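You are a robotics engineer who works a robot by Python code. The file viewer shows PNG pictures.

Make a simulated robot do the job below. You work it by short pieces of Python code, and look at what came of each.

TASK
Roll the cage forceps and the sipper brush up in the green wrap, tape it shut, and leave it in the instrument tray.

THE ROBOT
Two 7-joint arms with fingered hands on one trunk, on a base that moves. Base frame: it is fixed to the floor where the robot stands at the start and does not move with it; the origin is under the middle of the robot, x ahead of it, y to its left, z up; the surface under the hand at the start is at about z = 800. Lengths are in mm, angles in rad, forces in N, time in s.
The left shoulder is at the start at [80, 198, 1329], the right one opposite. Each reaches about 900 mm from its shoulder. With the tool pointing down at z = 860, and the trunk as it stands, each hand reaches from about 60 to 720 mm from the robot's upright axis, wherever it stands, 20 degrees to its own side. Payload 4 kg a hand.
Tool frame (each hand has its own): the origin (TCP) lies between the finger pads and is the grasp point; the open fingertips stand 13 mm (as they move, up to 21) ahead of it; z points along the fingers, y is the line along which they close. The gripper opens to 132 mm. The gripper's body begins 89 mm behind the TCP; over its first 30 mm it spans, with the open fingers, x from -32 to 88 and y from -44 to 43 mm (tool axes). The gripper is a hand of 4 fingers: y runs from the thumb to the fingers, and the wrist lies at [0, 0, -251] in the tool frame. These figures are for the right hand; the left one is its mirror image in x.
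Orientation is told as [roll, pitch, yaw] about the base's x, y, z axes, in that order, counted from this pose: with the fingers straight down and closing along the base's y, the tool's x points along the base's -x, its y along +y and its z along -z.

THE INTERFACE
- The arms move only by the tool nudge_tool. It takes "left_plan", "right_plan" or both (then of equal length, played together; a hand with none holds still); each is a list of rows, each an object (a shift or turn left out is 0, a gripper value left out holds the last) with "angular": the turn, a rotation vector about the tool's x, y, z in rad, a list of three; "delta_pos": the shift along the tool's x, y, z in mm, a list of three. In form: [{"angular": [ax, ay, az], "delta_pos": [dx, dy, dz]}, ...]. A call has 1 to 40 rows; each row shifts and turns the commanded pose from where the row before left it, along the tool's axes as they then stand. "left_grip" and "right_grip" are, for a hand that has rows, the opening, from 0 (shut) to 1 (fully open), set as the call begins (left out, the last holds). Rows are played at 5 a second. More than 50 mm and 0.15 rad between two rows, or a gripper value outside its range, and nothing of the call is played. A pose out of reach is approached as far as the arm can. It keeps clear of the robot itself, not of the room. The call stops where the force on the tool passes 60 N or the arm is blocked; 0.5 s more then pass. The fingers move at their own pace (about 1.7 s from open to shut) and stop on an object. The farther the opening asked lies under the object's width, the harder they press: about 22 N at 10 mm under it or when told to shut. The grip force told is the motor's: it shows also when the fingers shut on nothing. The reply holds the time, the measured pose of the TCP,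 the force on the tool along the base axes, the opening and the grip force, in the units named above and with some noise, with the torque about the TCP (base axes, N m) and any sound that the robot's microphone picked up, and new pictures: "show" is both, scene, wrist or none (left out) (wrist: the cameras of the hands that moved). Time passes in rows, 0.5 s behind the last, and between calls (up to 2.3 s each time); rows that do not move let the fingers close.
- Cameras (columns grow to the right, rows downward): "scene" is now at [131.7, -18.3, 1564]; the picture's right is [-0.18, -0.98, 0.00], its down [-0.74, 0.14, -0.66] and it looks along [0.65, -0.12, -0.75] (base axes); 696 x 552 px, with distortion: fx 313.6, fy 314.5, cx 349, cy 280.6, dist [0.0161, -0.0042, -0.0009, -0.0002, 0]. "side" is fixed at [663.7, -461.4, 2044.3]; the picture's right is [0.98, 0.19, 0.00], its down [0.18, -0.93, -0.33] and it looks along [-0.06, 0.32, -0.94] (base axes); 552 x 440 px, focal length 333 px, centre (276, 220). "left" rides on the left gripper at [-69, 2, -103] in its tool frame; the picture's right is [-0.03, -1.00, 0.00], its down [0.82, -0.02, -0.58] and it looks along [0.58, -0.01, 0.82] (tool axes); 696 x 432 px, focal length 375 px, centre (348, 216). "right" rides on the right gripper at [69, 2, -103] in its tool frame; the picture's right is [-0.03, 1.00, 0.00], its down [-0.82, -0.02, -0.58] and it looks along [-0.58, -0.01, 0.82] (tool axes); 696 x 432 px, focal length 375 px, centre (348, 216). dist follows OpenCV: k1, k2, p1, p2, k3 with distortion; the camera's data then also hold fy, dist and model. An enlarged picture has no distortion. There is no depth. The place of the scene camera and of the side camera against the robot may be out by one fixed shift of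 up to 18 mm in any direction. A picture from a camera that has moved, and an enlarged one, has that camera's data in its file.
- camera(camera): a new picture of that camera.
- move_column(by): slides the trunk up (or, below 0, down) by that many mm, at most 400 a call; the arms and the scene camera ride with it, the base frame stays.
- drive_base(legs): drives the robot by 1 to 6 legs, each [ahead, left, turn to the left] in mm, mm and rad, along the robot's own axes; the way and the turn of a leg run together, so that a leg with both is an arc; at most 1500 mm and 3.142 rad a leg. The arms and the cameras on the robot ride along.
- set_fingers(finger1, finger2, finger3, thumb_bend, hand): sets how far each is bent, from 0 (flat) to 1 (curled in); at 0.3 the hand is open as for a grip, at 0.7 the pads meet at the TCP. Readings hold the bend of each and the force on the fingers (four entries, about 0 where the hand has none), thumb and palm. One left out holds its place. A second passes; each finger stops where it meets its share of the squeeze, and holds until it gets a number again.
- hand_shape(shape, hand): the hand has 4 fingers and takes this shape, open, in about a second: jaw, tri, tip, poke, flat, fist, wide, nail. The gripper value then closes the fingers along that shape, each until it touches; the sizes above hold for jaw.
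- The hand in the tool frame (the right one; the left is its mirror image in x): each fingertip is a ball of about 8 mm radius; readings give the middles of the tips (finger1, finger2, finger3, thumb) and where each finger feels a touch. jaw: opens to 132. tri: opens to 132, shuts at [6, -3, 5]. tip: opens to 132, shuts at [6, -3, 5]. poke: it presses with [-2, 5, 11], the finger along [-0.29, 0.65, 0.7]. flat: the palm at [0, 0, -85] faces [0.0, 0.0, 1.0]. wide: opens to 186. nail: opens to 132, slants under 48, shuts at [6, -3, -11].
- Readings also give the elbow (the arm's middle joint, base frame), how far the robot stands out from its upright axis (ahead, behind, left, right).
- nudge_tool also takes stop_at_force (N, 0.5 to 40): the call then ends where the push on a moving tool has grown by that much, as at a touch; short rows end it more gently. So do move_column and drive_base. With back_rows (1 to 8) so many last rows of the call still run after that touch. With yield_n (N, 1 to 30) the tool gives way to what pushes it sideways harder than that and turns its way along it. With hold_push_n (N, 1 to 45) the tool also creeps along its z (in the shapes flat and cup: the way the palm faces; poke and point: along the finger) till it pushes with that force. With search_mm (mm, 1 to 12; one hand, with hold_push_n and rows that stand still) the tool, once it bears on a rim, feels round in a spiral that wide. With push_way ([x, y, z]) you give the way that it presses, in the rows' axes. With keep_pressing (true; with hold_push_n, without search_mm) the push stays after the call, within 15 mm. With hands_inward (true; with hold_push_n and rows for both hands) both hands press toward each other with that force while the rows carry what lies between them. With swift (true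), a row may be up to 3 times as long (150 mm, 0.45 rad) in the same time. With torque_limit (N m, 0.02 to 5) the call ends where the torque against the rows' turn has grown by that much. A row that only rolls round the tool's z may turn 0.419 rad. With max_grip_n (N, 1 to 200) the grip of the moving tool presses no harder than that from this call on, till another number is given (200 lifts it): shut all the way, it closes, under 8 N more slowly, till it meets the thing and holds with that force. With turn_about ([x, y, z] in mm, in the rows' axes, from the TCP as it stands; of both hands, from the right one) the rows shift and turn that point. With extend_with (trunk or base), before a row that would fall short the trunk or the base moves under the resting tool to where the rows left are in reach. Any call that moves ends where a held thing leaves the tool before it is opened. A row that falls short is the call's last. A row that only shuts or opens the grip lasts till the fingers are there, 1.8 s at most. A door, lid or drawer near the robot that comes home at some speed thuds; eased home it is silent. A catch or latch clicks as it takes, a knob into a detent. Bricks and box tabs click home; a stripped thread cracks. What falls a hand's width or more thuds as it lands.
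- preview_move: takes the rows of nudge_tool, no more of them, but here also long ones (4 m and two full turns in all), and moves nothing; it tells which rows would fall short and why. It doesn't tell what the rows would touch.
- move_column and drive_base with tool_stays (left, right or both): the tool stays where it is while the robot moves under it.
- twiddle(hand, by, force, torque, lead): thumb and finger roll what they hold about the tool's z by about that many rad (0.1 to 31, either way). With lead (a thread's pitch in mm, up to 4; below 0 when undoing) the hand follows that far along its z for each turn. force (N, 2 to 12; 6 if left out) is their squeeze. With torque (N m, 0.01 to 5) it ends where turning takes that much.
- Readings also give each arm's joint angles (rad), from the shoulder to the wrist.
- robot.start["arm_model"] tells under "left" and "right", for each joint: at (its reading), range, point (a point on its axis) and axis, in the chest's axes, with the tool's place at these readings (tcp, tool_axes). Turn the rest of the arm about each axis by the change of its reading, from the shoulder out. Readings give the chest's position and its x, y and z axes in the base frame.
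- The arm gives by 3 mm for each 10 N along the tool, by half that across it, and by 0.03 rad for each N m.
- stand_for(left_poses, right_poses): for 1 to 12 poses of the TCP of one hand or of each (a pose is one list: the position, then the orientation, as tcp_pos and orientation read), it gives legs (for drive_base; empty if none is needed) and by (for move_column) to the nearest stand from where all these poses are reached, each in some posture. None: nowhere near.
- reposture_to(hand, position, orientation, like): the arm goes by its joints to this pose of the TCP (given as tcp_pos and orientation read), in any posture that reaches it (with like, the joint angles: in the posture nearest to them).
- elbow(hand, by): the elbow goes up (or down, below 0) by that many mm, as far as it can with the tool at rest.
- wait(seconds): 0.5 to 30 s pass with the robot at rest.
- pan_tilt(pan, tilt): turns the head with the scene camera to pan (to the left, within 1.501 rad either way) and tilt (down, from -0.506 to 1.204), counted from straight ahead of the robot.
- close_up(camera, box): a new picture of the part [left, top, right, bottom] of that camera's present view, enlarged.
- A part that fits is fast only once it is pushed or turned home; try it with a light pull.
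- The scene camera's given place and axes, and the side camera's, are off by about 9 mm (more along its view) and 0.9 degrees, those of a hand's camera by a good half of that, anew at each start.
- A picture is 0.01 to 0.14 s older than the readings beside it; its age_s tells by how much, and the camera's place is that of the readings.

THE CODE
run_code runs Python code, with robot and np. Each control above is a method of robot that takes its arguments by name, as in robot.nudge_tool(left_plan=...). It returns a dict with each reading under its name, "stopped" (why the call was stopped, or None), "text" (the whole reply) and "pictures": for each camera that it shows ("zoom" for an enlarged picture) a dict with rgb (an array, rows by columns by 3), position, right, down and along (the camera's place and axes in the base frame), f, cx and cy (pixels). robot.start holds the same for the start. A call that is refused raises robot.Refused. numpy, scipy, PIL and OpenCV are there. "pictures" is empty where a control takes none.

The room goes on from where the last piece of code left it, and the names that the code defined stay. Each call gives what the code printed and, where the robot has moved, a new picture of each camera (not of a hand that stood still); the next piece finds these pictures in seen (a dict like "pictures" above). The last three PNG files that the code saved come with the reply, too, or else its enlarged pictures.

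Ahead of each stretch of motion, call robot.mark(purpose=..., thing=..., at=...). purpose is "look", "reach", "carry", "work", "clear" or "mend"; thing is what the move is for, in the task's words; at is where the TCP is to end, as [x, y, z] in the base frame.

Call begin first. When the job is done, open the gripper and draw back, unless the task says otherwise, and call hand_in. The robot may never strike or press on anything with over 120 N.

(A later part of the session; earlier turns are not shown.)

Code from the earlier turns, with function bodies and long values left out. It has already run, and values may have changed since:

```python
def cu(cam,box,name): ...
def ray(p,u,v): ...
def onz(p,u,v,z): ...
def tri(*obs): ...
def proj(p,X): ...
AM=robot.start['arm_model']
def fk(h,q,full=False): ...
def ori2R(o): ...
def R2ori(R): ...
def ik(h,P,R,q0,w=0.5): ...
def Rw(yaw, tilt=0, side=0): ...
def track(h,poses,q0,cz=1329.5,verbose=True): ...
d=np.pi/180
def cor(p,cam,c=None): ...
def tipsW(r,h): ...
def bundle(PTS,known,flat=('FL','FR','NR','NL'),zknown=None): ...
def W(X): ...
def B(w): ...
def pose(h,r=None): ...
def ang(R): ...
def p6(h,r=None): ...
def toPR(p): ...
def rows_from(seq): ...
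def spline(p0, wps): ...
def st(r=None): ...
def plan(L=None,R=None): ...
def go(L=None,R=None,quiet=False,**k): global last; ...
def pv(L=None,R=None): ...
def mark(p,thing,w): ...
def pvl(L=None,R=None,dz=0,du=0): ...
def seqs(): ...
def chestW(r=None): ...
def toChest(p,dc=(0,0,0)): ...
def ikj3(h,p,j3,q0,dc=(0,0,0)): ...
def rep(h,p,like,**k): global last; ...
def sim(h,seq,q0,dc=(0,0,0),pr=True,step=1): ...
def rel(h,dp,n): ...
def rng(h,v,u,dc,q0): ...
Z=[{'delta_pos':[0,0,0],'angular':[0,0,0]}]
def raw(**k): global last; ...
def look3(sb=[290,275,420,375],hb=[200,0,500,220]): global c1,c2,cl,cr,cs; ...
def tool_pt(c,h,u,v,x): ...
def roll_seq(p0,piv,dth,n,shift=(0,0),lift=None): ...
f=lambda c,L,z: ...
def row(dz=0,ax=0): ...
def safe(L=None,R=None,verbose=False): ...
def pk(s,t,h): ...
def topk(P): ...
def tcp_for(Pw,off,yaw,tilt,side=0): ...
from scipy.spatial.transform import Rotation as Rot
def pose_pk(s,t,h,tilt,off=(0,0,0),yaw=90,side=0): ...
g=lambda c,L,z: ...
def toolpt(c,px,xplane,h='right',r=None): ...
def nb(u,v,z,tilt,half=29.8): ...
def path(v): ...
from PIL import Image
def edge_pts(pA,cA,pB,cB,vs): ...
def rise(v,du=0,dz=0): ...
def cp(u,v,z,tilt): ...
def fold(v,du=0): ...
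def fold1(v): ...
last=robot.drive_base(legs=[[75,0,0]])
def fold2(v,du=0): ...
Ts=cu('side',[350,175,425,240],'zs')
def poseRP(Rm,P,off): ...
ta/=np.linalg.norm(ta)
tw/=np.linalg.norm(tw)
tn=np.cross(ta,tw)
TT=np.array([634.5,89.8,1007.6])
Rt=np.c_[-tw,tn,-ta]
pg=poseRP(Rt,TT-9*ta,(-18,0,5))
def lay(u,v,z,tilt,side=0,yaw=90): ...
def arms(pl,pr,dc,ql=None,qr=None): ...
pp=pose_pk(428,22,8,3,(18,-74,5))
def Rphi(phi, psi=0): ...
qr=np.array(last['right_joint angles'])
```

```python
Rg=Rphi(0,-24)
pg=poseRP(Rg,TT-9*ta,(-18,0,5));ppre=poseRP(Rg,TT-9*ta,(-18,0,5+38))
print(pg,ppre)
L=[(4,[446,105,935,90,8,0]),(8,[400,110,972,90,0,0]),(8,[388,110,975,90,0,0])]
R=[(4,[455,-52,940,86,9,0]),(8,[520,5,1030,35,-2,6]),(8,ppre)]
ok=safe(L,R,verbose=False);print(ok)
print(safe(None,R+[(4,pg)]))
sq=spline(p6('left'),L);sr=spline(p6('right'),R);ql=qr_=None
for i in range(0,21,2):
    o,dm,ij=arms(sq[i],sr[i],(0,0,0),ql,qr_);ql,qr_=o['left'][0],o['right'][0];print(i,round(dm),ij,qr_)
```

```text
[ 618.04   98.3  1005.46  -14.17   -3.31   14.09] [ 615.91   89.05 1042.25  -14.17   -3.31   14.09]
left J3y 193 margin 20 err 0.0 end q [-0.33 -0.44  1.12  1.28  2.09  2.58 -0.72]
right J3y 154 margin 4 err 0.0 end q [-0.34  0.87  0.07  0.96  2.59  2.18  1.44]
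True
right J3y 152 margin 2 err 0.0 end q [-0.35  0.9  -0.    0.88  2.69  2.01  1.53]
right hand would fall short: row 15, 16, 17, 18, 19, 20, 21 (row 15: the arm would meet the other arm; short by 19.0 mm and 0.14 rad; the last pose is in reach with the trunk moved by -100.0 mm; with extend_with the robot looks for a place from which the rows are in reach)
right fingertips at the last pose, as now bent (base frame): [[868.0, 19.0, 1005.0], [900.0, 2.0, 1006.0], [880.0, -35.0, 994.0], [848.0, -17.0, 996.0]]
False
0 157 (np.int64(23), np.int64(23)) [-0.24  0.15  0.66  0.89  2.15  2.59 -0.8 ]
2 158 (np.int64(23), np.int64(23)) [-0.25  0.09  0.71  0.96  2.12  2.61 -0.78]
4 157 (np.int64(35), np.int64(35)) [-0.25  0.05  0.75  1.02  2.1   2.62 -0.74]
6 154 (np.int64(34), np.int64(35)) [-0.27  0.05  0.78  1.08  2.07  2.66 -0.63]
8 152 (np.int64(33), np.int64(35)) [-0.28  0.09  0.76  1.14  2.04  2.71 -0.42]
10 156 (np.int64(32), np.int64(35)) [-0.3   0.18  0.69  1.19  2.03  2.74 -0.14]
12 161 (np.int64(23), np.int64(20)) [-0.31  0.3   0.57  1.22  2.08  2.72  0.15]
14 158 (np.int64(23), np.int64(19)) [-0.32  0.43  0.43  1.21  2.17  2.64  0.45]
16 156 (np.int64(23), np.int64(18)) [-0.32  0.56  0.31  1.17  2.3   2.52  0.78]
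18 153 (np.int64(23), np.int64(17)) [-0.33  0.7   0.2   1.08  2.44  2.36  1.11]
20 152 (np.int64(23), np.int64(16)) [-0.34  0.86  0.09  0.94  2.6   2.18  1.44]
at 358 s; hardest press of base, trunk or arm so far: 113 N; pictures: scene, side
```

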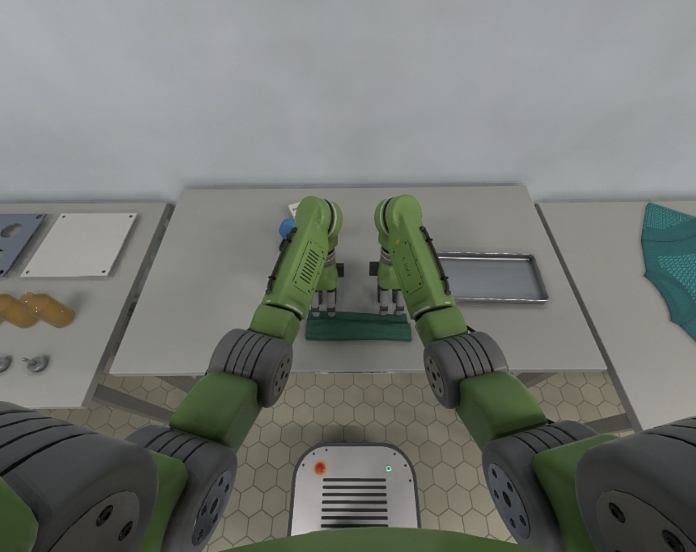

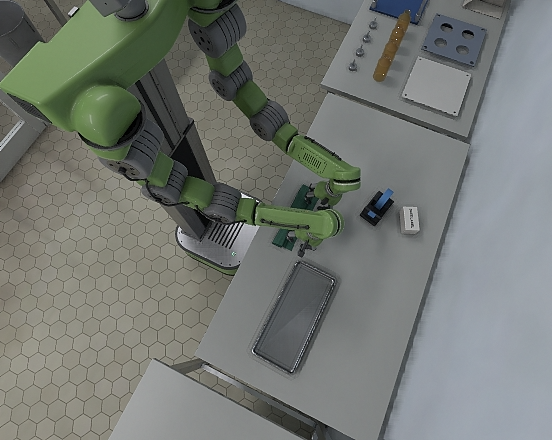

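```python
L=[(4,[446,106,935,90,8,0]),(8,[400,128,972,90,0,0]),(8,[388,135,975,90,0,0])]
R=[(4,[455,-52,940,86,9,0]),(8,[520,0,1030,35,-2,6]),(8,ppre)]
o=sim('right',spline(p6('right'),R+[(4,pg)]),last['right_joint angles'],step=6)
ok=safe(L+[(4,L[-1][1])],R+[(4,pg)]);print(ok)
if ok:
    mark('reach','tape',pg)
    go(L,R,left_grip=0.5,right_grip=0.24)
```

```text
0 [448. -55. 910.  90.  16.  -0.] [-0.24  0.15  0.66  0.89  2.15  2.59 -0.8 ] 0.0 J3 [ 101. -191. -165.] J4 [ 244. -156. -254.]
6 [465. -45. 963.  79.   6.   1.] [-0.26  0.05  0.78  1.08  2.07  2.66 -0.63] 0.0 J3 [  84. -195. -167.] J4 [ 227. -156. -254.]
12 [ 520.    0. 1030.   35.   -2.    6.] [-0.3   0.29  0.57  1.22  2.07  2.73  0.13] 0.0 J3 [ 123. -183. -160.] J4 [ 268. -139. -241.]
18 [ 604.   74. 1041.   -9.   -3.   13.] [-0.33  0.79  0.12  1.03  2.52  2.27  1.29] 0.0 J3 [ 189. -159. -118.] J4 [ 335. -109. -192.]
24 [ 618.   98. 1005.  -14.   -3.   14.] [-0.35  0.9  -0.    0.88  2.69  2.01  1.53] 0.0 J3 [ 200. -151. -104.] J4 [ 344.  -98. -180.]
left J3y 193 margin 23 err 0.0 end q [-0.27 -0.48  1.14  1.3   2.1   2.58 -0.78]
right J3y 151 margin 1 err 0.0 end q [-0.35  0.9  -0.    0.88  2.69  2.01  1.53]
True
t 363.8 stopped None
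l [388.97 137.06 974.9   90.35   0.23  -0.4 ] F [-0.75  0.11  0.2 ] w 65.0 g 0.0 ff [0.1, 0.0, 0.0, 0.0, 0.0, 0.0]
   tips [[348.2, 154.8, 969.5], [348.4, 118.8, 969.3], [429.9, 119.0, 969.6], [429.8, 155.5, 969.2]] tz 5.5
r [ 617.31   86.12 1041.8   -14.27   -3.01   14.55] F [-0.66  0.14  0.4 ] w 30.8 g 0.1 ff [0.1, 0.0, 0.1, 0.0, 0.1, 0.0]
   tips [[605.8, 114.3, 1041.8], [640.2, 104.4, 1043.1], [630.3, 61.3, 1029.7], [593.8, 68.8, 1031.2]] tz 5.4
["left joints allow a turn about the tool's z of: [2.443, -4.014]", "right joints allow a turn about the tool's z of: [1.571, -4.363]", 'hardest press of base, trunk or arm so far: 113 N', 'stops so far: 3']
at 364 s; hardest press of base, trunk or arm so far: 113 N; pictures: scene, right, left, side
```

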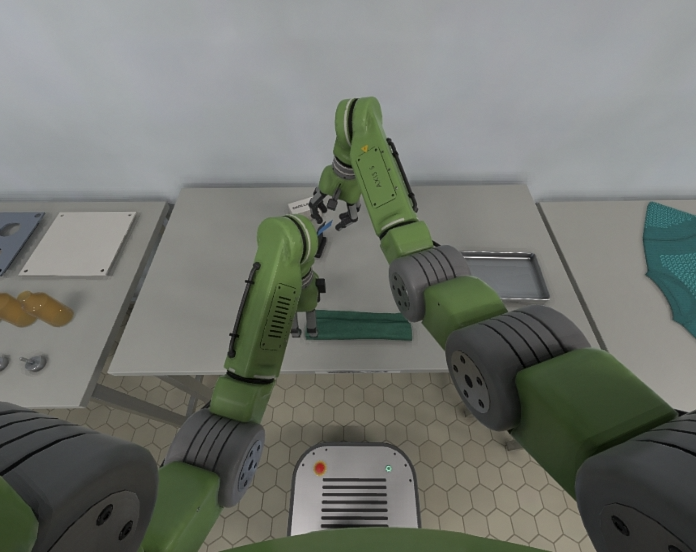

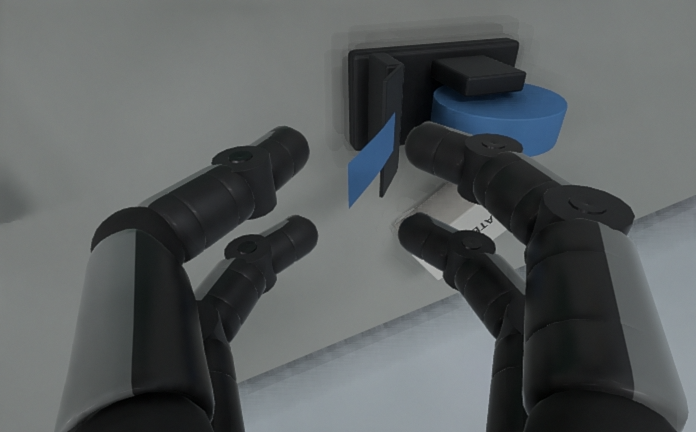

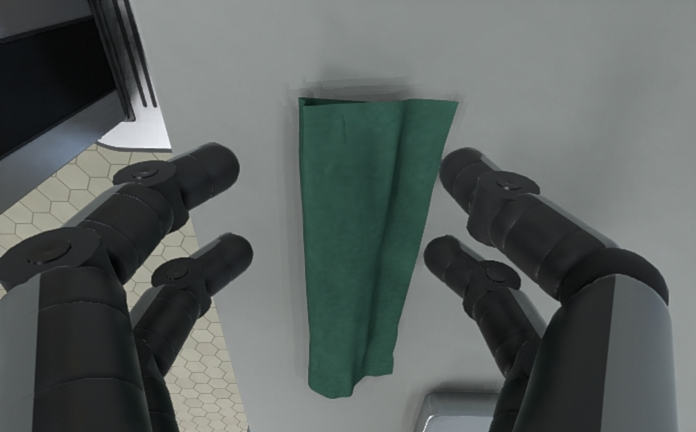

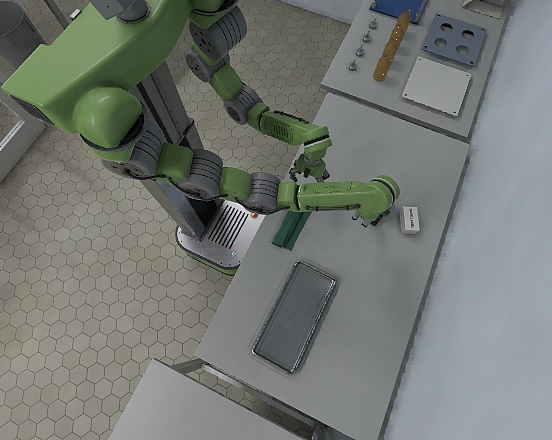

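```python
Rz=cu('right',[300,80,440,220],'zr');Sz=cu('scene',[300,195,370,255],'zs')
Rzk=cor(Rz,'right');Szk=cor(Sz,'scene')
for P in [(633,134,953.5),(656,128,954.5),(623,92.5,1007.5),(646,87,1007.7)]:
    print(P,proj(Rzk,B(P)).round(0),proj(Szk,B(P)).round(0))
print(Rz['rgb'].shape,Sz['rgb'].shape)
```

```text
(633, 134, 953.5) [436.  98.] [179. 386.]
(656, 128, 954.5) [430. 218.] [203. 325.]
(623, 92.5, 1007.5) [287. 267.] [307. 285.]
(646, 87, 1007.7) [292. 405.] [329. 224.]
(432, 696, 3) (549, 696, 3)
at 364 s; hardest press of base, trunk or arm so far: 113 N; pictures: zr.png, zs.png
```

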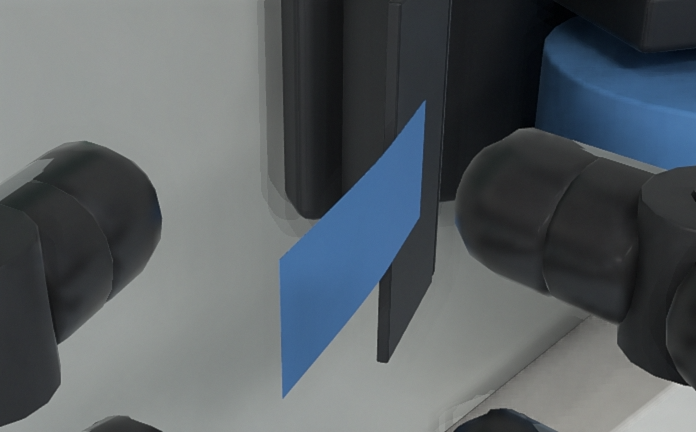

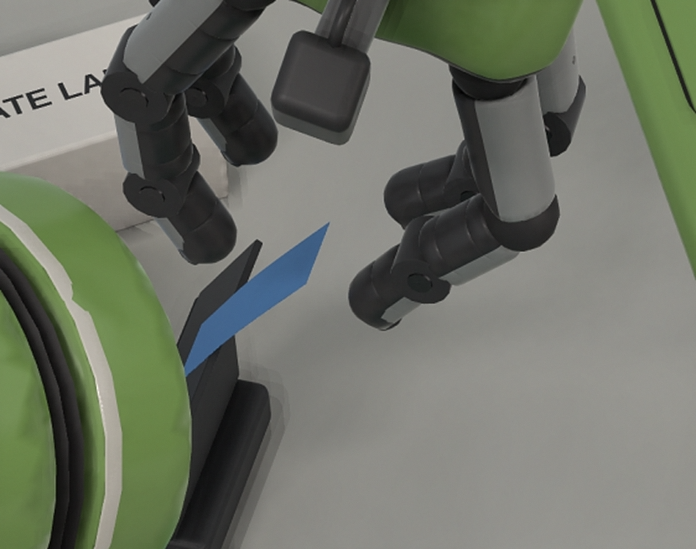

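```python
c1,e1=tri((Rzk,280,260),(Szk,307,284));c2,e2=tri((Rzk,284,398),(Szk,330,222));c1,c2=W(c1),W(c2);print(c1,e1,c2,e2,np.linalg.norm(c1-c2))
TT=(c1+c2)/2
G=TT-10*ta
pg=poseRP(Rg,G,(-18,0,7));print(G,pg)
# shift slightly to the sticky side's opposite so the top edge passes mid-gap
R=[(6,pg)]
ok=safe(None,R);print(ok)
if ok:
    mark('reach','tape',pg)
    go(None,R,stop_at_force=8)
    cu('right',[260,100,450,290],'zr');cu('scene',[300,195,370,255],'zs')
```

```text
[ 618.27   91.59 1013.17] [0.3, 0.3] [ 634.39   85.48 1020.67] [0.2, 0.2] 18.80443879358636
[ 627.78   94.58 1009.09] [ 609.9    97.15 1015.93  -14.17   -3.31   14.09]
right J3y 151 margin 1 err 0.0 end q [-0.36  0.89 -0.04  1.01  2.62  2.12  1.49]
True
t 365.4 stopped None
l [388.95 137.16 974.8   90.35   0.23  -0.4 ] F [0.14 0.66 0.2 ] w 65.0 g 0.0 ff [0.0, 0.0, 0.0, 0.0, 0.0, 0.1]
   tips [[348.2, 154.9, 969.4], [348.3, 118.9, 969.2], [429.8, 119.1, 969.5], [429.8, 155.6, 969.1]] tz 5.5
r [ 610.36   98.05 1016.    -14.29   -2.96   13.85] F [ 0.11  1.17 -0.1 ] w 30.8 g 0.2 ff [0.1, 0.0, 0.1, 0.1, 0.1, 0.1]
   tips [[598.9, 126.3, 1015.7], [633.3, 116.3, 1017.0], [623.4, 73.1, 1004.2], [586.8, 80.7, 1005.6]] tz 5.4
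["right joints allow a turn about the tool's z of: [1.396, -4.538]", 'hardest press of base, trunk or arm so far: 113 N', 'stops so far: 3']
at 365 s; hardest press of base, trunk or arm so far: 113 N; pictures: scene, right, side, zr.png, zs.png
```

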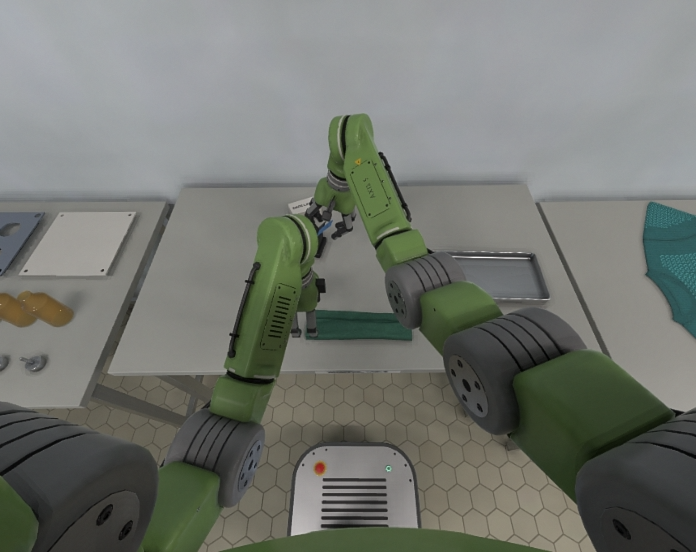

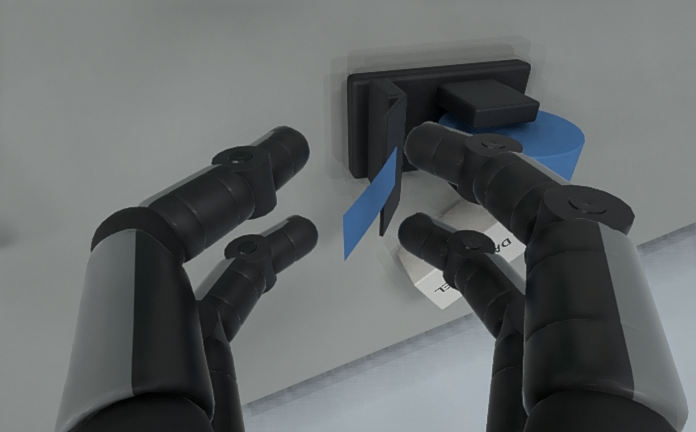

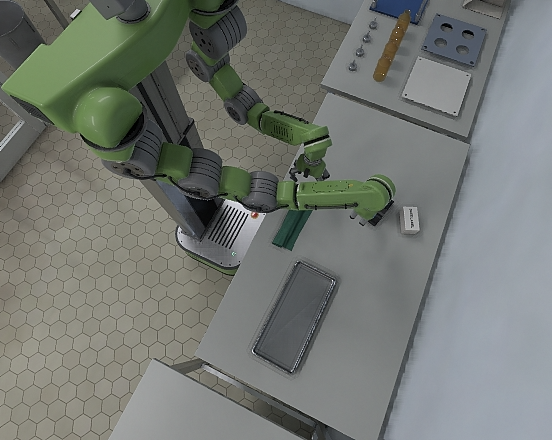

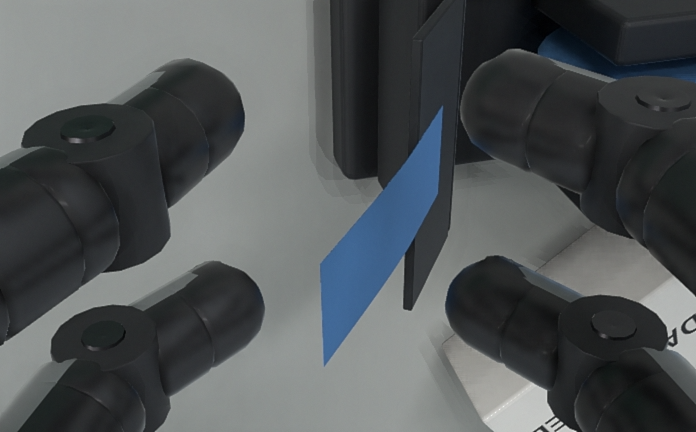

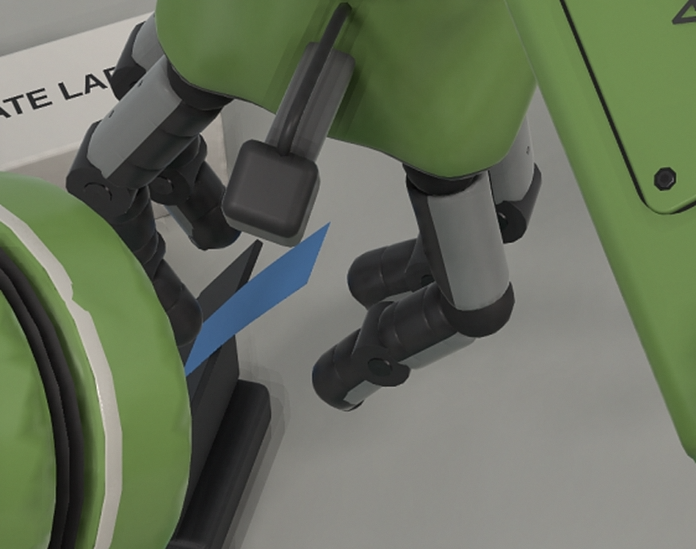

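```python
Rz2=cor(cu('right',[260,100,450,290],'zr'),'right')
Tsk=cor(Ts,'side')
for nm,a,b,s,sc in (('top near',(280,260),(321,264),(140,263),(307,284)),('top far',(284,398),(324,367),(183,292),(330,222)),('bot near',(426,100),(443,104),(162,241),None),('bot far',(420,217),(438,191),(198,266),None)):
    x,e=tri((Rzk,*a),(Rz2,*b));print(nm,'2 hand',W(x).round(1),e)
    x,e=tri((Rzk,*a),(Rz2,*b),(Tsk,*s));print(nm,'+side',W(x).round(1),e)
```

```text
top near 2 hand [ 624.3   92.4 1002.9] [0.0, 0.0]
top near +side [ 622.1   92.6 1006.7] [0.6, 0.6, 1.0]
top far 2 hand [ 646.8   86.3 1004.1] [0.1, 0.1]
top far +side [ 646.3   87.  1005.6] [0.9, 1.0, 1.9]
bot near 2 hand [638.1 135.3 942.5] [0.1, 0.1]
bot near +side [633.1 133.3 952.6] [1.0, 0.9, 1.6]
bot far 2 hand [663.5 129.7 940.4] [0.1, 0.1]
bot far +side [654.6 127.2 954.6] [1.2, 1.1, 1.8]
at 365 s; hardest press of base, trunk or arm so far: 113 N; pictures: zr.png
```

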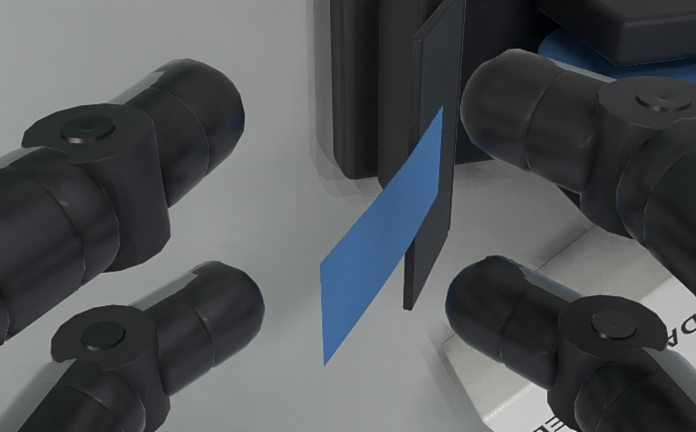

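```python
TT=np.array([635,89.6,1005.]);G=TT-10.5*ta
pg=poseRP(Rg,G,(-18,0,7));print(G,pg)
R=[(4,pg)]
ok=safe(None,R);print(ok)
if ok:
    mark('reach','tape',pg)
    go(None,R,quiet=True)
    raw(right_plan=Z*6 if isinstance(Z,list) else [Z]*6,right_grip=0,max_grip_n=12)
    t=W(tipsW(last,'right'));print(np.linalg.norm(t[0]-t[3]).round(1),np.linalg.norm(t[1]-t[2]).round(1))
    cu('right',[260,100,450,290],'zr');cu('scene',[300,195,370,255],'zs')
```

```text
[636.52  95.95 996.78] [ 618.65   98.52 1003.62  -14.17   -3.31   14.09]
right J3y 150 margin 0 err 0.0 end q [-0.35  0.93 -0.07  0.93  2.68  2.02  1.52]
True
t 369.0 stopped None
l [388.95 137.16 974.8   90.35   0.23  -0.4 ] F [ 0.45 -0.92  0.3 ] w 65.0 g 0.1 ff [0.0, 0.0, 0.0, 0.0, 0.0, 0.0]
   tips [[348.2, 154.9, 969.4], [348.3, 118.9, 969.2], [429.8, 119.1, 969.5], [429.8, 155.6, 969.1]] tz 5.5
r [ 617.86   98.25 1004.4   -14.24   -3.5    13.96] F [ 0.37 -0.63  0.5 ] w 0.0 g 12.1 ff [0.1, 0.1, 0.0, 0.0, 0.1, 0.0]
   tips [[601.6, 109.1, 1000.0], [637.3, 103.2, 999.6], [634.1, 90.0, 995.6], [598.3, 98.8, 997.8]] tz 6.4
["right joints allow a turn about the tool's z of: [1.396, -4.538]", 'hardest press of base, trunk or arm so far: 113 N', 'stops so far: 3']
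11.0 14.2
at 370 s; hardest press of base, trunk or arm so far: 113 N; pictures: scene, right, side, zr.png, zs.png
```

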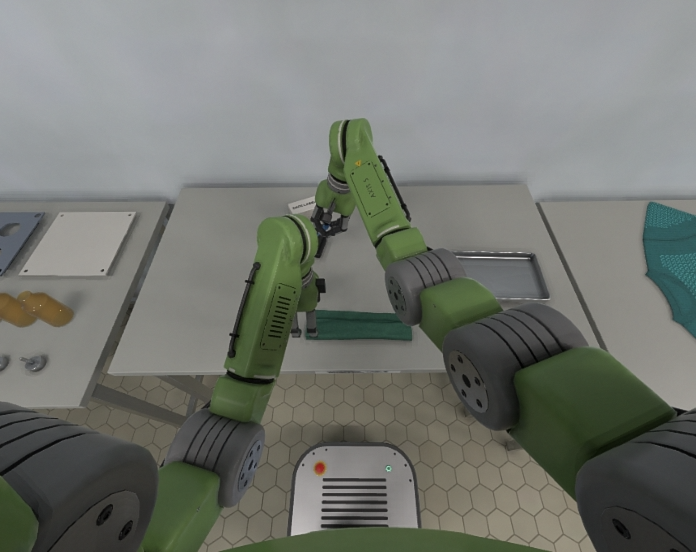

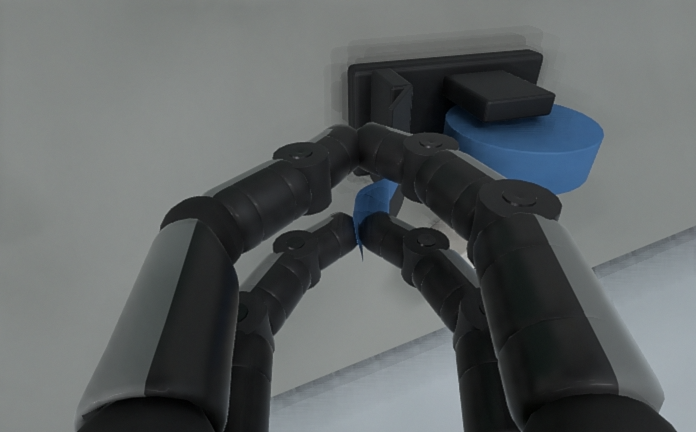

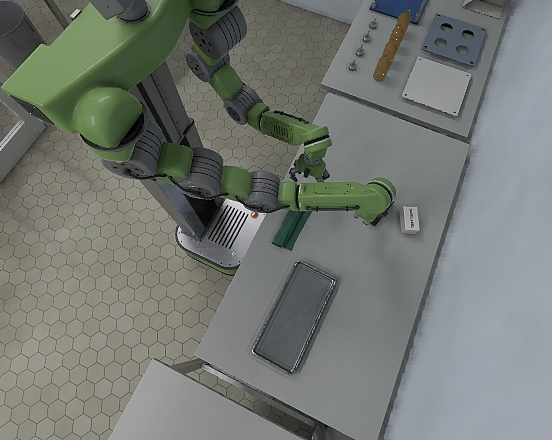

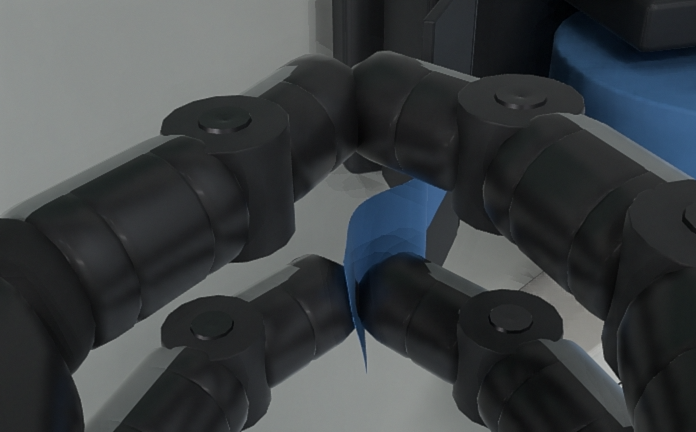

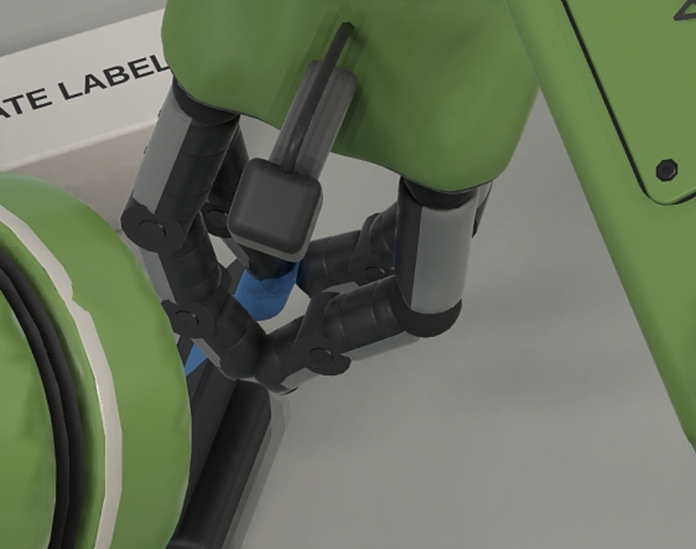

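```python
R=[(4,poseRP(Rphi(0,-33),(639.5,112,1007),(-18,0,7))),(4,poseRP(Rphi(0,-40),(643,125,1015),(-18,0,7))),(4,poseRP(Rphi(0,-42),(642,126,1032),(-18,0,7)))]
print(np.round([r[1] for r in R]))
o=sim('right',spline(p6('right'),R),last['right_joint angles'],step=4)
print(robot.preview_move(**plan(None,R))['text'])
```

```text
[[ 622.  116. 1014.  -14.   -1.    5.]
 [ 626.  129. 1022.  -14.    1.   -1.]
 [ 625.  131. 1039.  -14.    1.   -3.]]
0 [ 618.   98. 1004.  -14.   -4.   14.] [-0.36  0.93 -0.07  0.94  2.67  2.03  1.52] 0.0 J3 [ 202. -150. -100.] J4 [ 343.  -98. -182.]
4 [ 622.  116. 1014.  -14.   -1.    5.] [-0.43  1.17 -0.15  0.63  2.59  1.94  1.61] 0.0 J3 [ 217. -132.  -64.] J4 [ 364.  -65. -120.]
8 [ 626.  129. 1022.  -14.    1.   -1.] [-0.48  1.38 -0.21  0.33  2.56  1.8   1.73] 13.9 J3 [ 222. -120.  -31.] J4 [371. -42. -63.]
12 [ 625.  131. 1039.  -14.    1.   -3.] [-0.5   1.41 -0.21  0.33  2.51  1.86  1.72] 15.9 J3 [ 222. -118.  -26.] J4 [371. -37. -54.]
right hand would fall short: row 6, 7 (row 6: the arm is stretched; short by 3.0 mm and 0.017 rad; no clear posture reaches the last pose from here; it does with the base 100.0 mm ahead and 0.0 to the left; it does with the tool turned by [0.454, -0.244, 0.0] rad about the base axes; with extend_with the robot looks for a place from which the rows are in reach)
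right fingertips at the last pose, as now bent (base frame): [[874.0, 35.0, 1032.0], [907.0, 21.0, 1031.0], [901.0, 9.0, 1032.0], [869.0, 27.0, 1033.0]]
at 372 s; hardest press of base, trunk or arm so far: 113 N; pictures: scene, side
```

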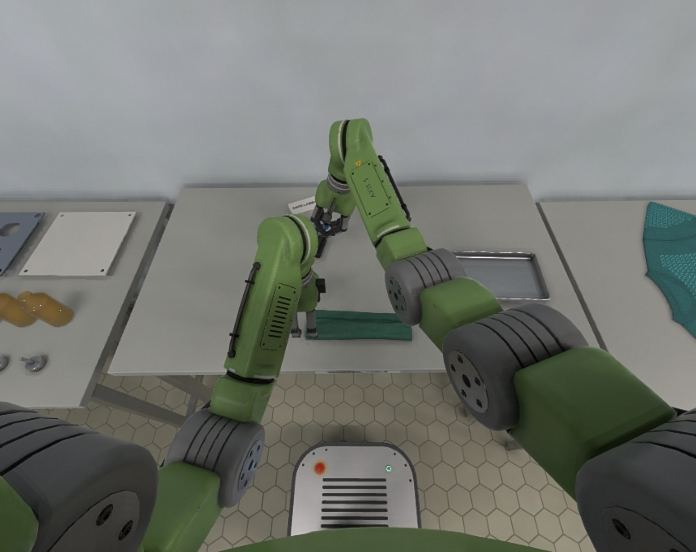

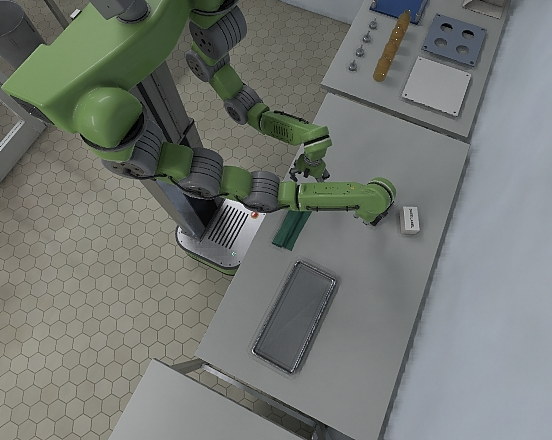

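```python
R=[(4,poseRP(Rphi(2,-25),(638,110,1006),(-18,0,7))),(4,poseRP(Rphi(4,-25),(638,118,1017),(-18,0,7))),(4,poseRP(Rphi(6,-25),(636,119,1034),(-18,0,7)))]
print(np.round([r[1] for r in R]))
o=sim('right',spline(p6('right'),R),last['right_joint angles'],step=4)
t=robot.preview_move(**plan(None,R))['text'];print(t)
if 'fall short' not in t:
    mark('work','tape, peeled off the dispenser',R[-1][1])
    go(None,R,stop_at_force=6)
    t=W(tipsW(last,'right'));print(np.linalg.norm(t[0]-t[3]).round(1),np.linalg.norm(t[1]-t[2]).round(1))
    cu('right',[260,60,490,290],'zr');cu('scene',[290,185,370,255],'zs')
```

```text
[[ 620.  113. 1012.  -15.   -5.   13.]
 [ 620.  121. 1023.  -15.   -7.   12.]
 [ 618.  122. 1039.  -15.   -9.   12.]]
0 [ 618.   98. 1004.  -14.   -4.   14.] [-0.36  0.93 -0.07  0.94  2.67  2.03  1.52] 0.0 J3 [ 202. -150. -100.] J4 [ 343.  -98. -182.]
4 [ 620.  113. 1012.  -15.   -5.   13.] [-0.39  0.94 -0.07  0.93  2.64  2.02  1.56] 0.0 J3 [ 202. -145.  -98.] J4 [ 343.  -87. -177.]
8 [ 620.  121. 1023.  -15.   -7.   12.] [-0.41  0.92 -0.05  0.97  2.61  2.03  1.58] 0.0 J3 [ 199. -143. -100.] J4 [ 339.  -82. -179.]
12 [ 618.  122. 1039.  -15.   -9.   12.] [-0.43  0.89 -0.01  1.04  2.55  2.09  1.57] 0.0 J3 [ 195. -143. -105.] J4 [ 333.  -80. -185.]
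every row is in reach
right fingertips at the last pose, as now bent (base frame): [[867.0, 31.0, 1032.0], [899.0, 16.0, 1035.0], [893.0, 4.0, 1032.0], [861.0, 22.0, 1030.0]]
t 376.6 stopped None
l [388.73 137.2  975.    90.35   0.23  -0.4 ] F [0.21 0.37 0.5 ] w 65.0 g 0.1 ff [0.1, 0.0, 0.0, 0.0, 0.1, 0.0]
   tips [[348.0, 154.9, 969.6], [348.1, 118.9, 969.4], [429.6, 119.1, 969.7], [429.6, 155.6, 969.3]] tz 5.5
r [ 618.48  122.71 1039.6   -15.04   -9.25   12.03] F [ 0.53 -0.07  0.3 ] w 0.0 g 11.9 ff [0.0, 0.0, 0.0, 0.1, 0.0, 0.0]
   tips [[602.9, 133.6, 1033.3], [638.4, 127.2, 1036.6], [635.3, 113.9, 1032.7], [599.7, 123.3, 1031.1]] tz 6.4
["right joints allow a turn about the tool's z of: [1.396, -4.538]", 'hardest press of base, trunk or arm so far: 113 N', 'stops so far: 3']
11.0 14.2
at 377 s; hardest press of base, trunk or arm so far: 113 N; pictures: scene, right, side, zr.png, zs.png
```

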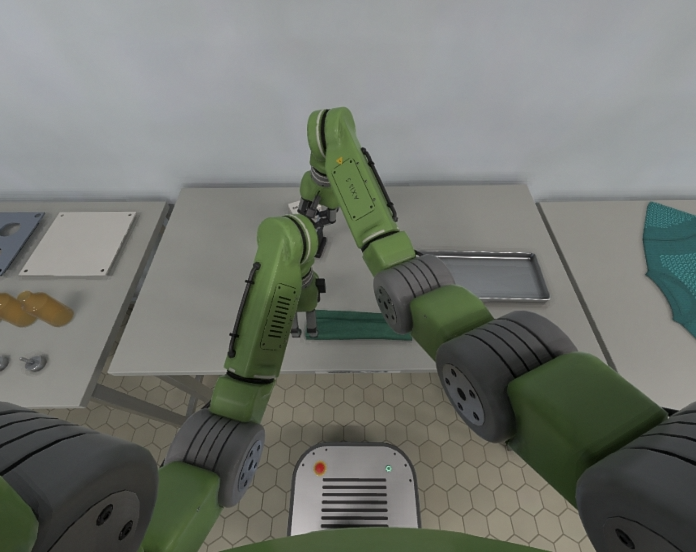

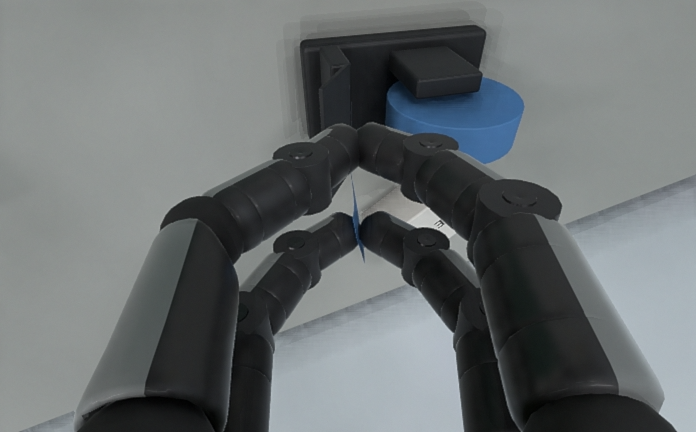

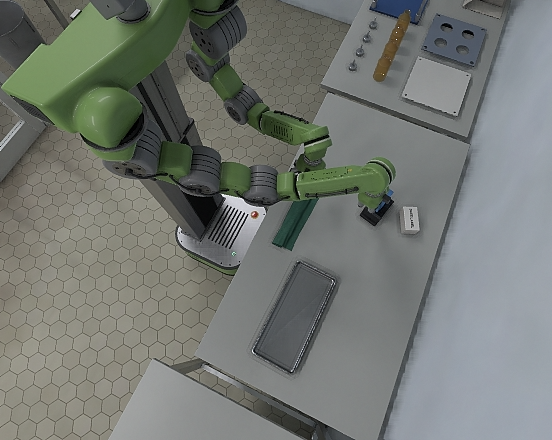

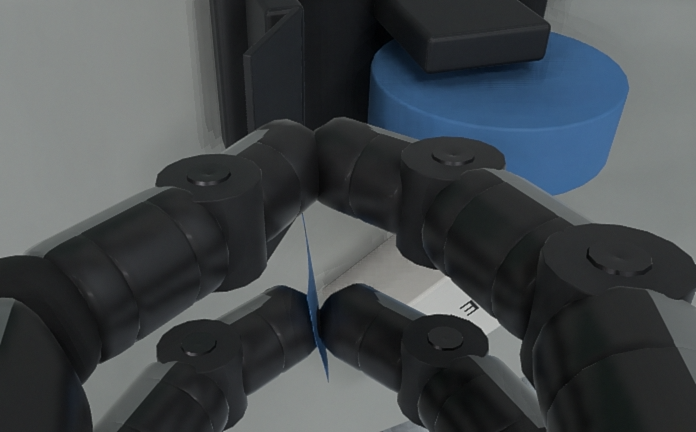

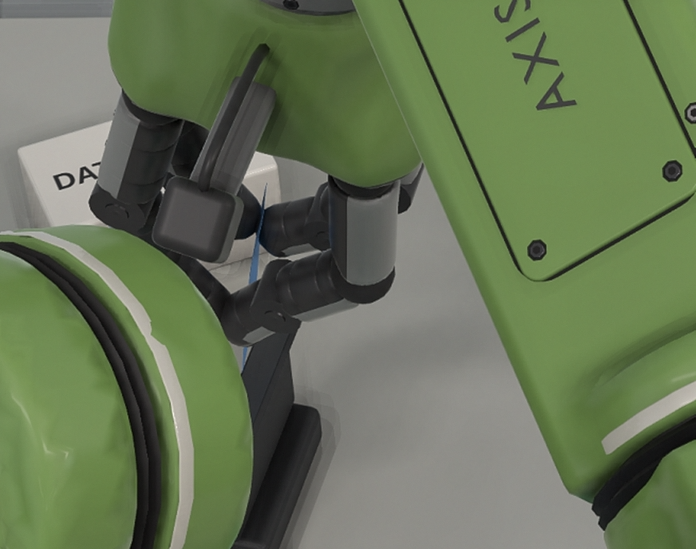

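```python
def lay(u,v,z,tilt,side=0,yaw=90): return pose_pk(u,v,z-881,tilt,(-18,0,6.5),yaw,side)
R=[(3,poseRP(Rphi(6,-25),(628,112,1050),(-18,0,6.5))),(8,lay(545,45,1035,3,5,38)),(9,lay(446,22,962,26))]
print(np.round([r[1] for r in R]))
o=sim('right',spline(p6('right'),R),last['right_joint angles'],step=4)
t=robot.preview_move(**plan(None,R))['text'];print(t)
sr=spline(p6('right'),R);qr_=None
print([round(arms(p6('left'),sr[i],(0,0,0))[1]) for i in range(0,21,4)])
if 'fall short' not in t:
    mark('carry','tape',R[-1][1])
    go(None,R)
    t=W(tipsW(last,'right'));print(np.linalg.norm(t[0]-t[3]).round(1),np.linalg.norm(t[1]-t[2]).round(1))
    Image.fromarray(robot.camera(camera='left')['pictures']['left']['rgb']).save('a_left.png');Sz=cu('scene',[315,265,415,345],'zs')
```

```text
[[ 610.  115. 1055.  -15.   -9.   12.]
 [ 531.   33. 1041.   38.    3.    5.]
 [ 449.    4.  968.   90.   26.    0.]]
0 [ 618.  123. 1040.  -15.   -9.   12.] [-0.42  0.88 -0.    1.04  2.56  2.08  1.56] 0.0 J3 [ 194. -144. -106.] J4 [ 333.  -81. -185.]
4 [ 604.  110. 1054.  -14.   -9.   11.] [-0.42  0.82  0.06  1.13  2.46  2.24  1.45] 0.0 J3 [ 188. -148. -114.] J4 [ 327.  -86. -194.]
8 [ 564.   63. 1049.   14.   -3.    8.] [-0.37  0.64  0.26  1.17  2.21  2.57  0.71] 0.0 J3 [ 169. -161. -134.] J4 [ 312. -104. -211.]
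12 [ 522.   28. 1038.   44.    5.    4.] [-0.35  0.41  0.67  0.92  2.01  2.81 -0.04] 0.0 J3 [ 139. -174. -153.] J4 [ 294. -119. -201.]
16 [ 485.   11. 1010.   68.   14.    2.] [-0.33  0.31  0.9   0.61  2.02  2.81 -0.48] 0.0 J3 [ 125. -180. -159.] J4 [ 286. -125. -184.]
20 [449.   4. 968.  90.  26.   0.] [-0.33  0.37  0.86  0.37  2.1   2.76 -0.83] 0.0 J3 [ 134. -177. -156.] J4 [ 296. -123. -176.]
every row is in reach
right fingertips at the last pose, as now bent (base frame): [[673.0, -71.0, 964.0], [679.0, -35.0, 965.0], [691.0, -38.0, 958.0], [681.0, -74.0, 960.0]]
[143, 147, 165, 178, 175, 167]
Traceback (most recent call last):
  File "code180", line 10, in <module>
    go(None,R)
    ~~^^^^^^^^
  File "code14", line 43, in go
    last=robot.nudge_tool(**plan(L,R),**k);LOG.append(last)
Refused: row 8 steps farther than a row can; nothing moved
at 380 s; hardest press of base, trunk or arm so far: 113 N; pictures: scene, side
```

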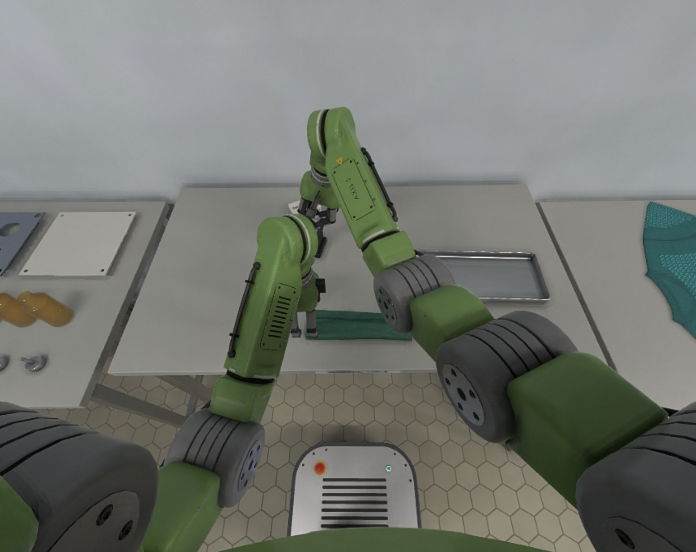

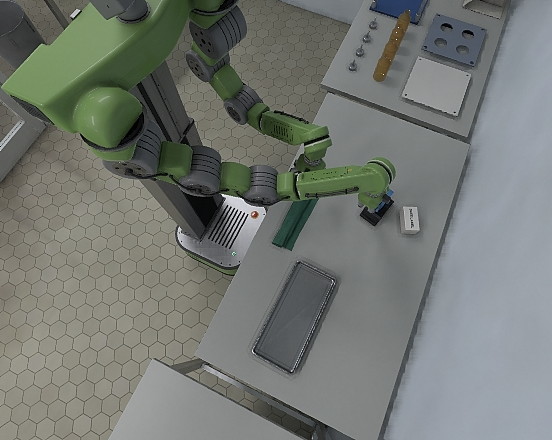

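```python
R=[(3,poseRP(Rphi(6,-25),(628,112,1050),(-18,0,6.5))),(10,lay(545,45,1018,0,5,38)),(10,lay(446,22,960,25))]
o=sim('right',spline(p6('right'),R),last['right_joint angles'],step=4)
print(max(np.linalg.norm(r['angular']) for r in plan(None,R)['right_plan']))
t=robot.preview_move(**plan(None,R))['text'];print(t)
if 'fall short' not in t:
    mark('carry','tape',R[-1][1])
    go(None,R)
    t=W(tipsW(last,'right'));print(np.linalg.norm(t[0]-t[3]).round(1),np.linalg.norm(t[1]-t[2]).round(1))
    Lz=cu('left',[270,170,520,400],'zl');Sz=cu('scene',[315,265,415,345],'zs')
```

```text
0 [ 618.  123. 1040.  -15.   -9.   12.] [-0.42  0.88 -0.    1.04  2.56  2.08  1.56] 0.0 J3 [ 194. -144. -106.] J4 [ 333.  -81. -185.]
4 [ 605.  111. 1054.  -14.   -9.   11.] [-0.42  0.82  0.06  1.13  2.47  2.23  1.47] 0.0 J3 [ 188. -147. -114.] J4 [ 327.  -86. -194.]
8 [ 575.   75. 1044.    5.   -6.    9.] [-0.39  0.67  0.17  1.21  2.31  2.44  0.98] 0.0 J3 [ 173. -157. -131.] J4 [ 311. -101. -215.]
12 [ 539.   39. 1028.   32.   -1.    6.] [-0.36  0.49  0.38  1.19  2.12  2.66  0.3 ] 0.0 J3 [ 150. -169. -148.] J4 [ 292. -116. -228.]
16 [ 507.   21. 1010.   54.    5.    3.] [-0.35  0.35  0.61  1.01  2.02  2.78 -0.19] 0.0 J3 [ 130. -177. -157.] J4 [ 279. -123. -223.]
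20 [474.   8. 986.  75.  16.   1.] [-0.33  0.29  0.81  0.69  2.02  2.81 -0.6 ] 0.0 J3 [ 122. -181. -160.] J4 [ 280. -127. -202.]
23 [449.   4. 966.  90.  25.  -0.] [-0.33  0.35  0.83  0.45  2.05  2.81 -0.87] 0.0 J3 [ 131. -178. -157.] J4 [ 291. -124. -186.]
0.12374681082457782
every row is in reach
right fingertips at the last pose, as now bent (base frame): [[672.0, -70.0, 962.0], [679.0, -35.0, 962.0], [691.0, -38.0, 957.0], [681.0, -74.0, 958.0]]
t 386.9 stopped None
l [389.29 137.04 974.7   90.35   0.23  -0.4 ] F [0.07 0.12 0.3 ] w 65.0 g 0.1 ff [0.1, 0.0, 0.0, 0.0, 0.0, 0.0]
   tips [[348.6, 154.7, 969.3], [348.7, 118.7, 969.1], [430.2, 119.0, 969.4], [430.2, 155.5, 969.0]] tz 5.5
r [448.41   3.56 965.6   89.86  25.27  -0.06] F [ 0.2  -0.77  0.4 ] w 0.0 g 12.4 ff [0.0, 0.0, 0.0, 0.0, 0.1, 0.0]
   tips [[441.1, -14.8, 962.6], [438.2, 21.3, 962.6], [450.8, 21.2, 956.1], [451.2, -15.6, 958.3]] tz 6.4
["right joints allow a turn about the tool's z of: [3.84, -2.269]", 'hardest press of base, trunk or arm so far: 113 N', 'stops so far: 3']
11.0 14.2
at 388 s; hardest press of base, trunk or arm so far: 113 N; pictures: scene, right, side, zl.png, zs.png
```

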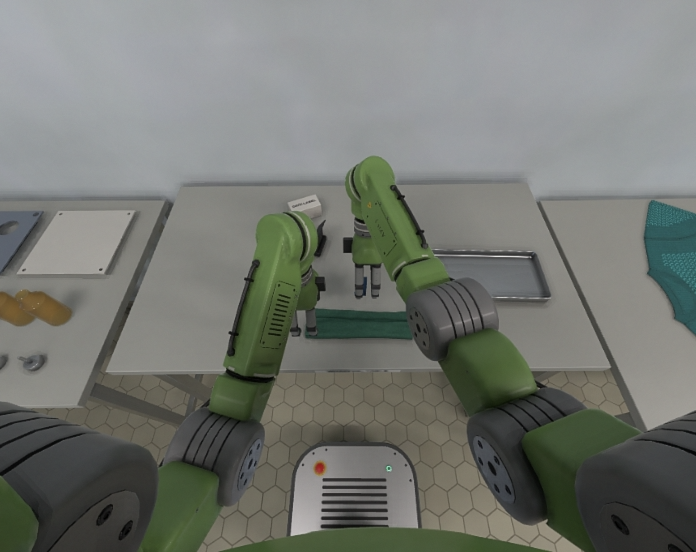

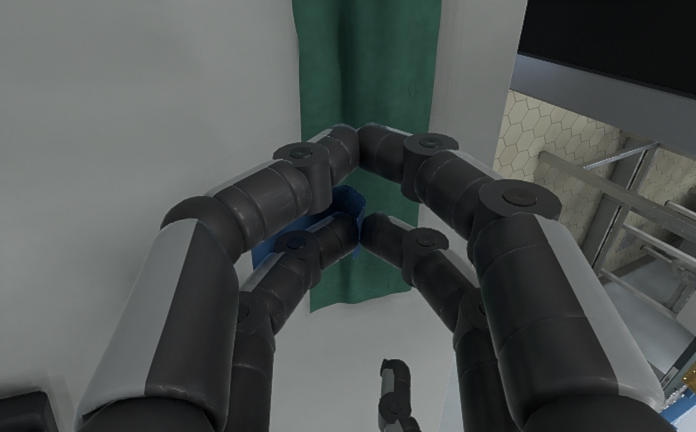

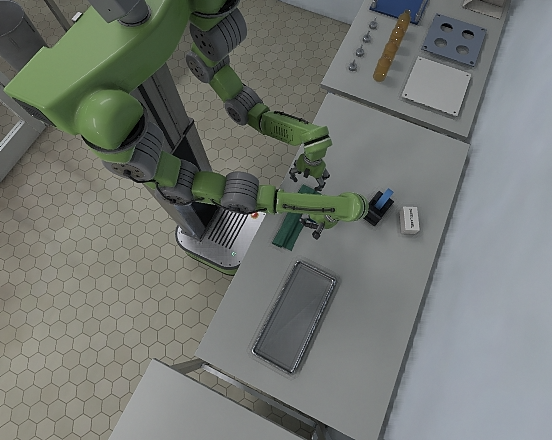

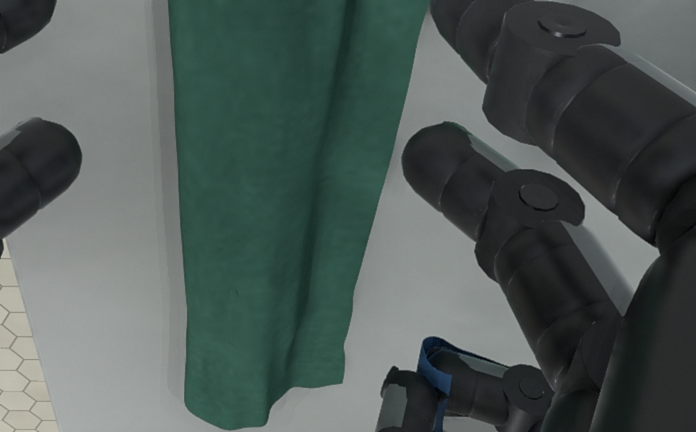

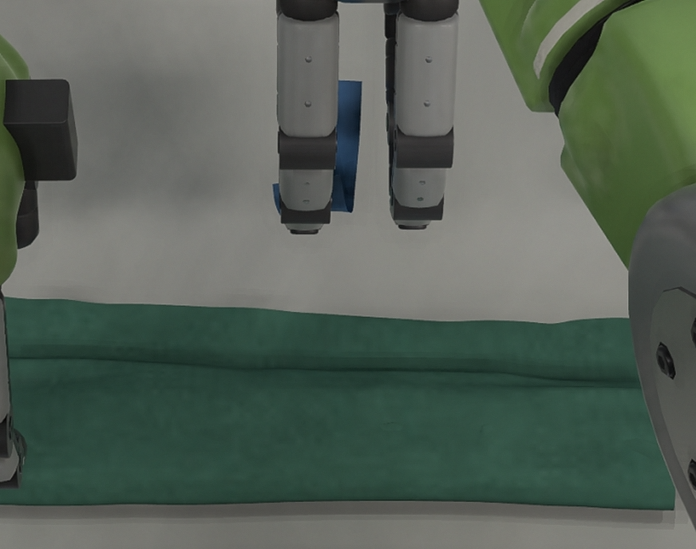

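```python
Rz=cu('right',[220,150,400,290],'zr');Lz=cu('left',[390,335,510,425],'zl');Ts=cu('side',[285,195,345,245],'zs')
```

```text
at 390 s; hardest press of base, trunk or arm so far: 113 N; pictures: zr.png, zl.png, zs.png
```

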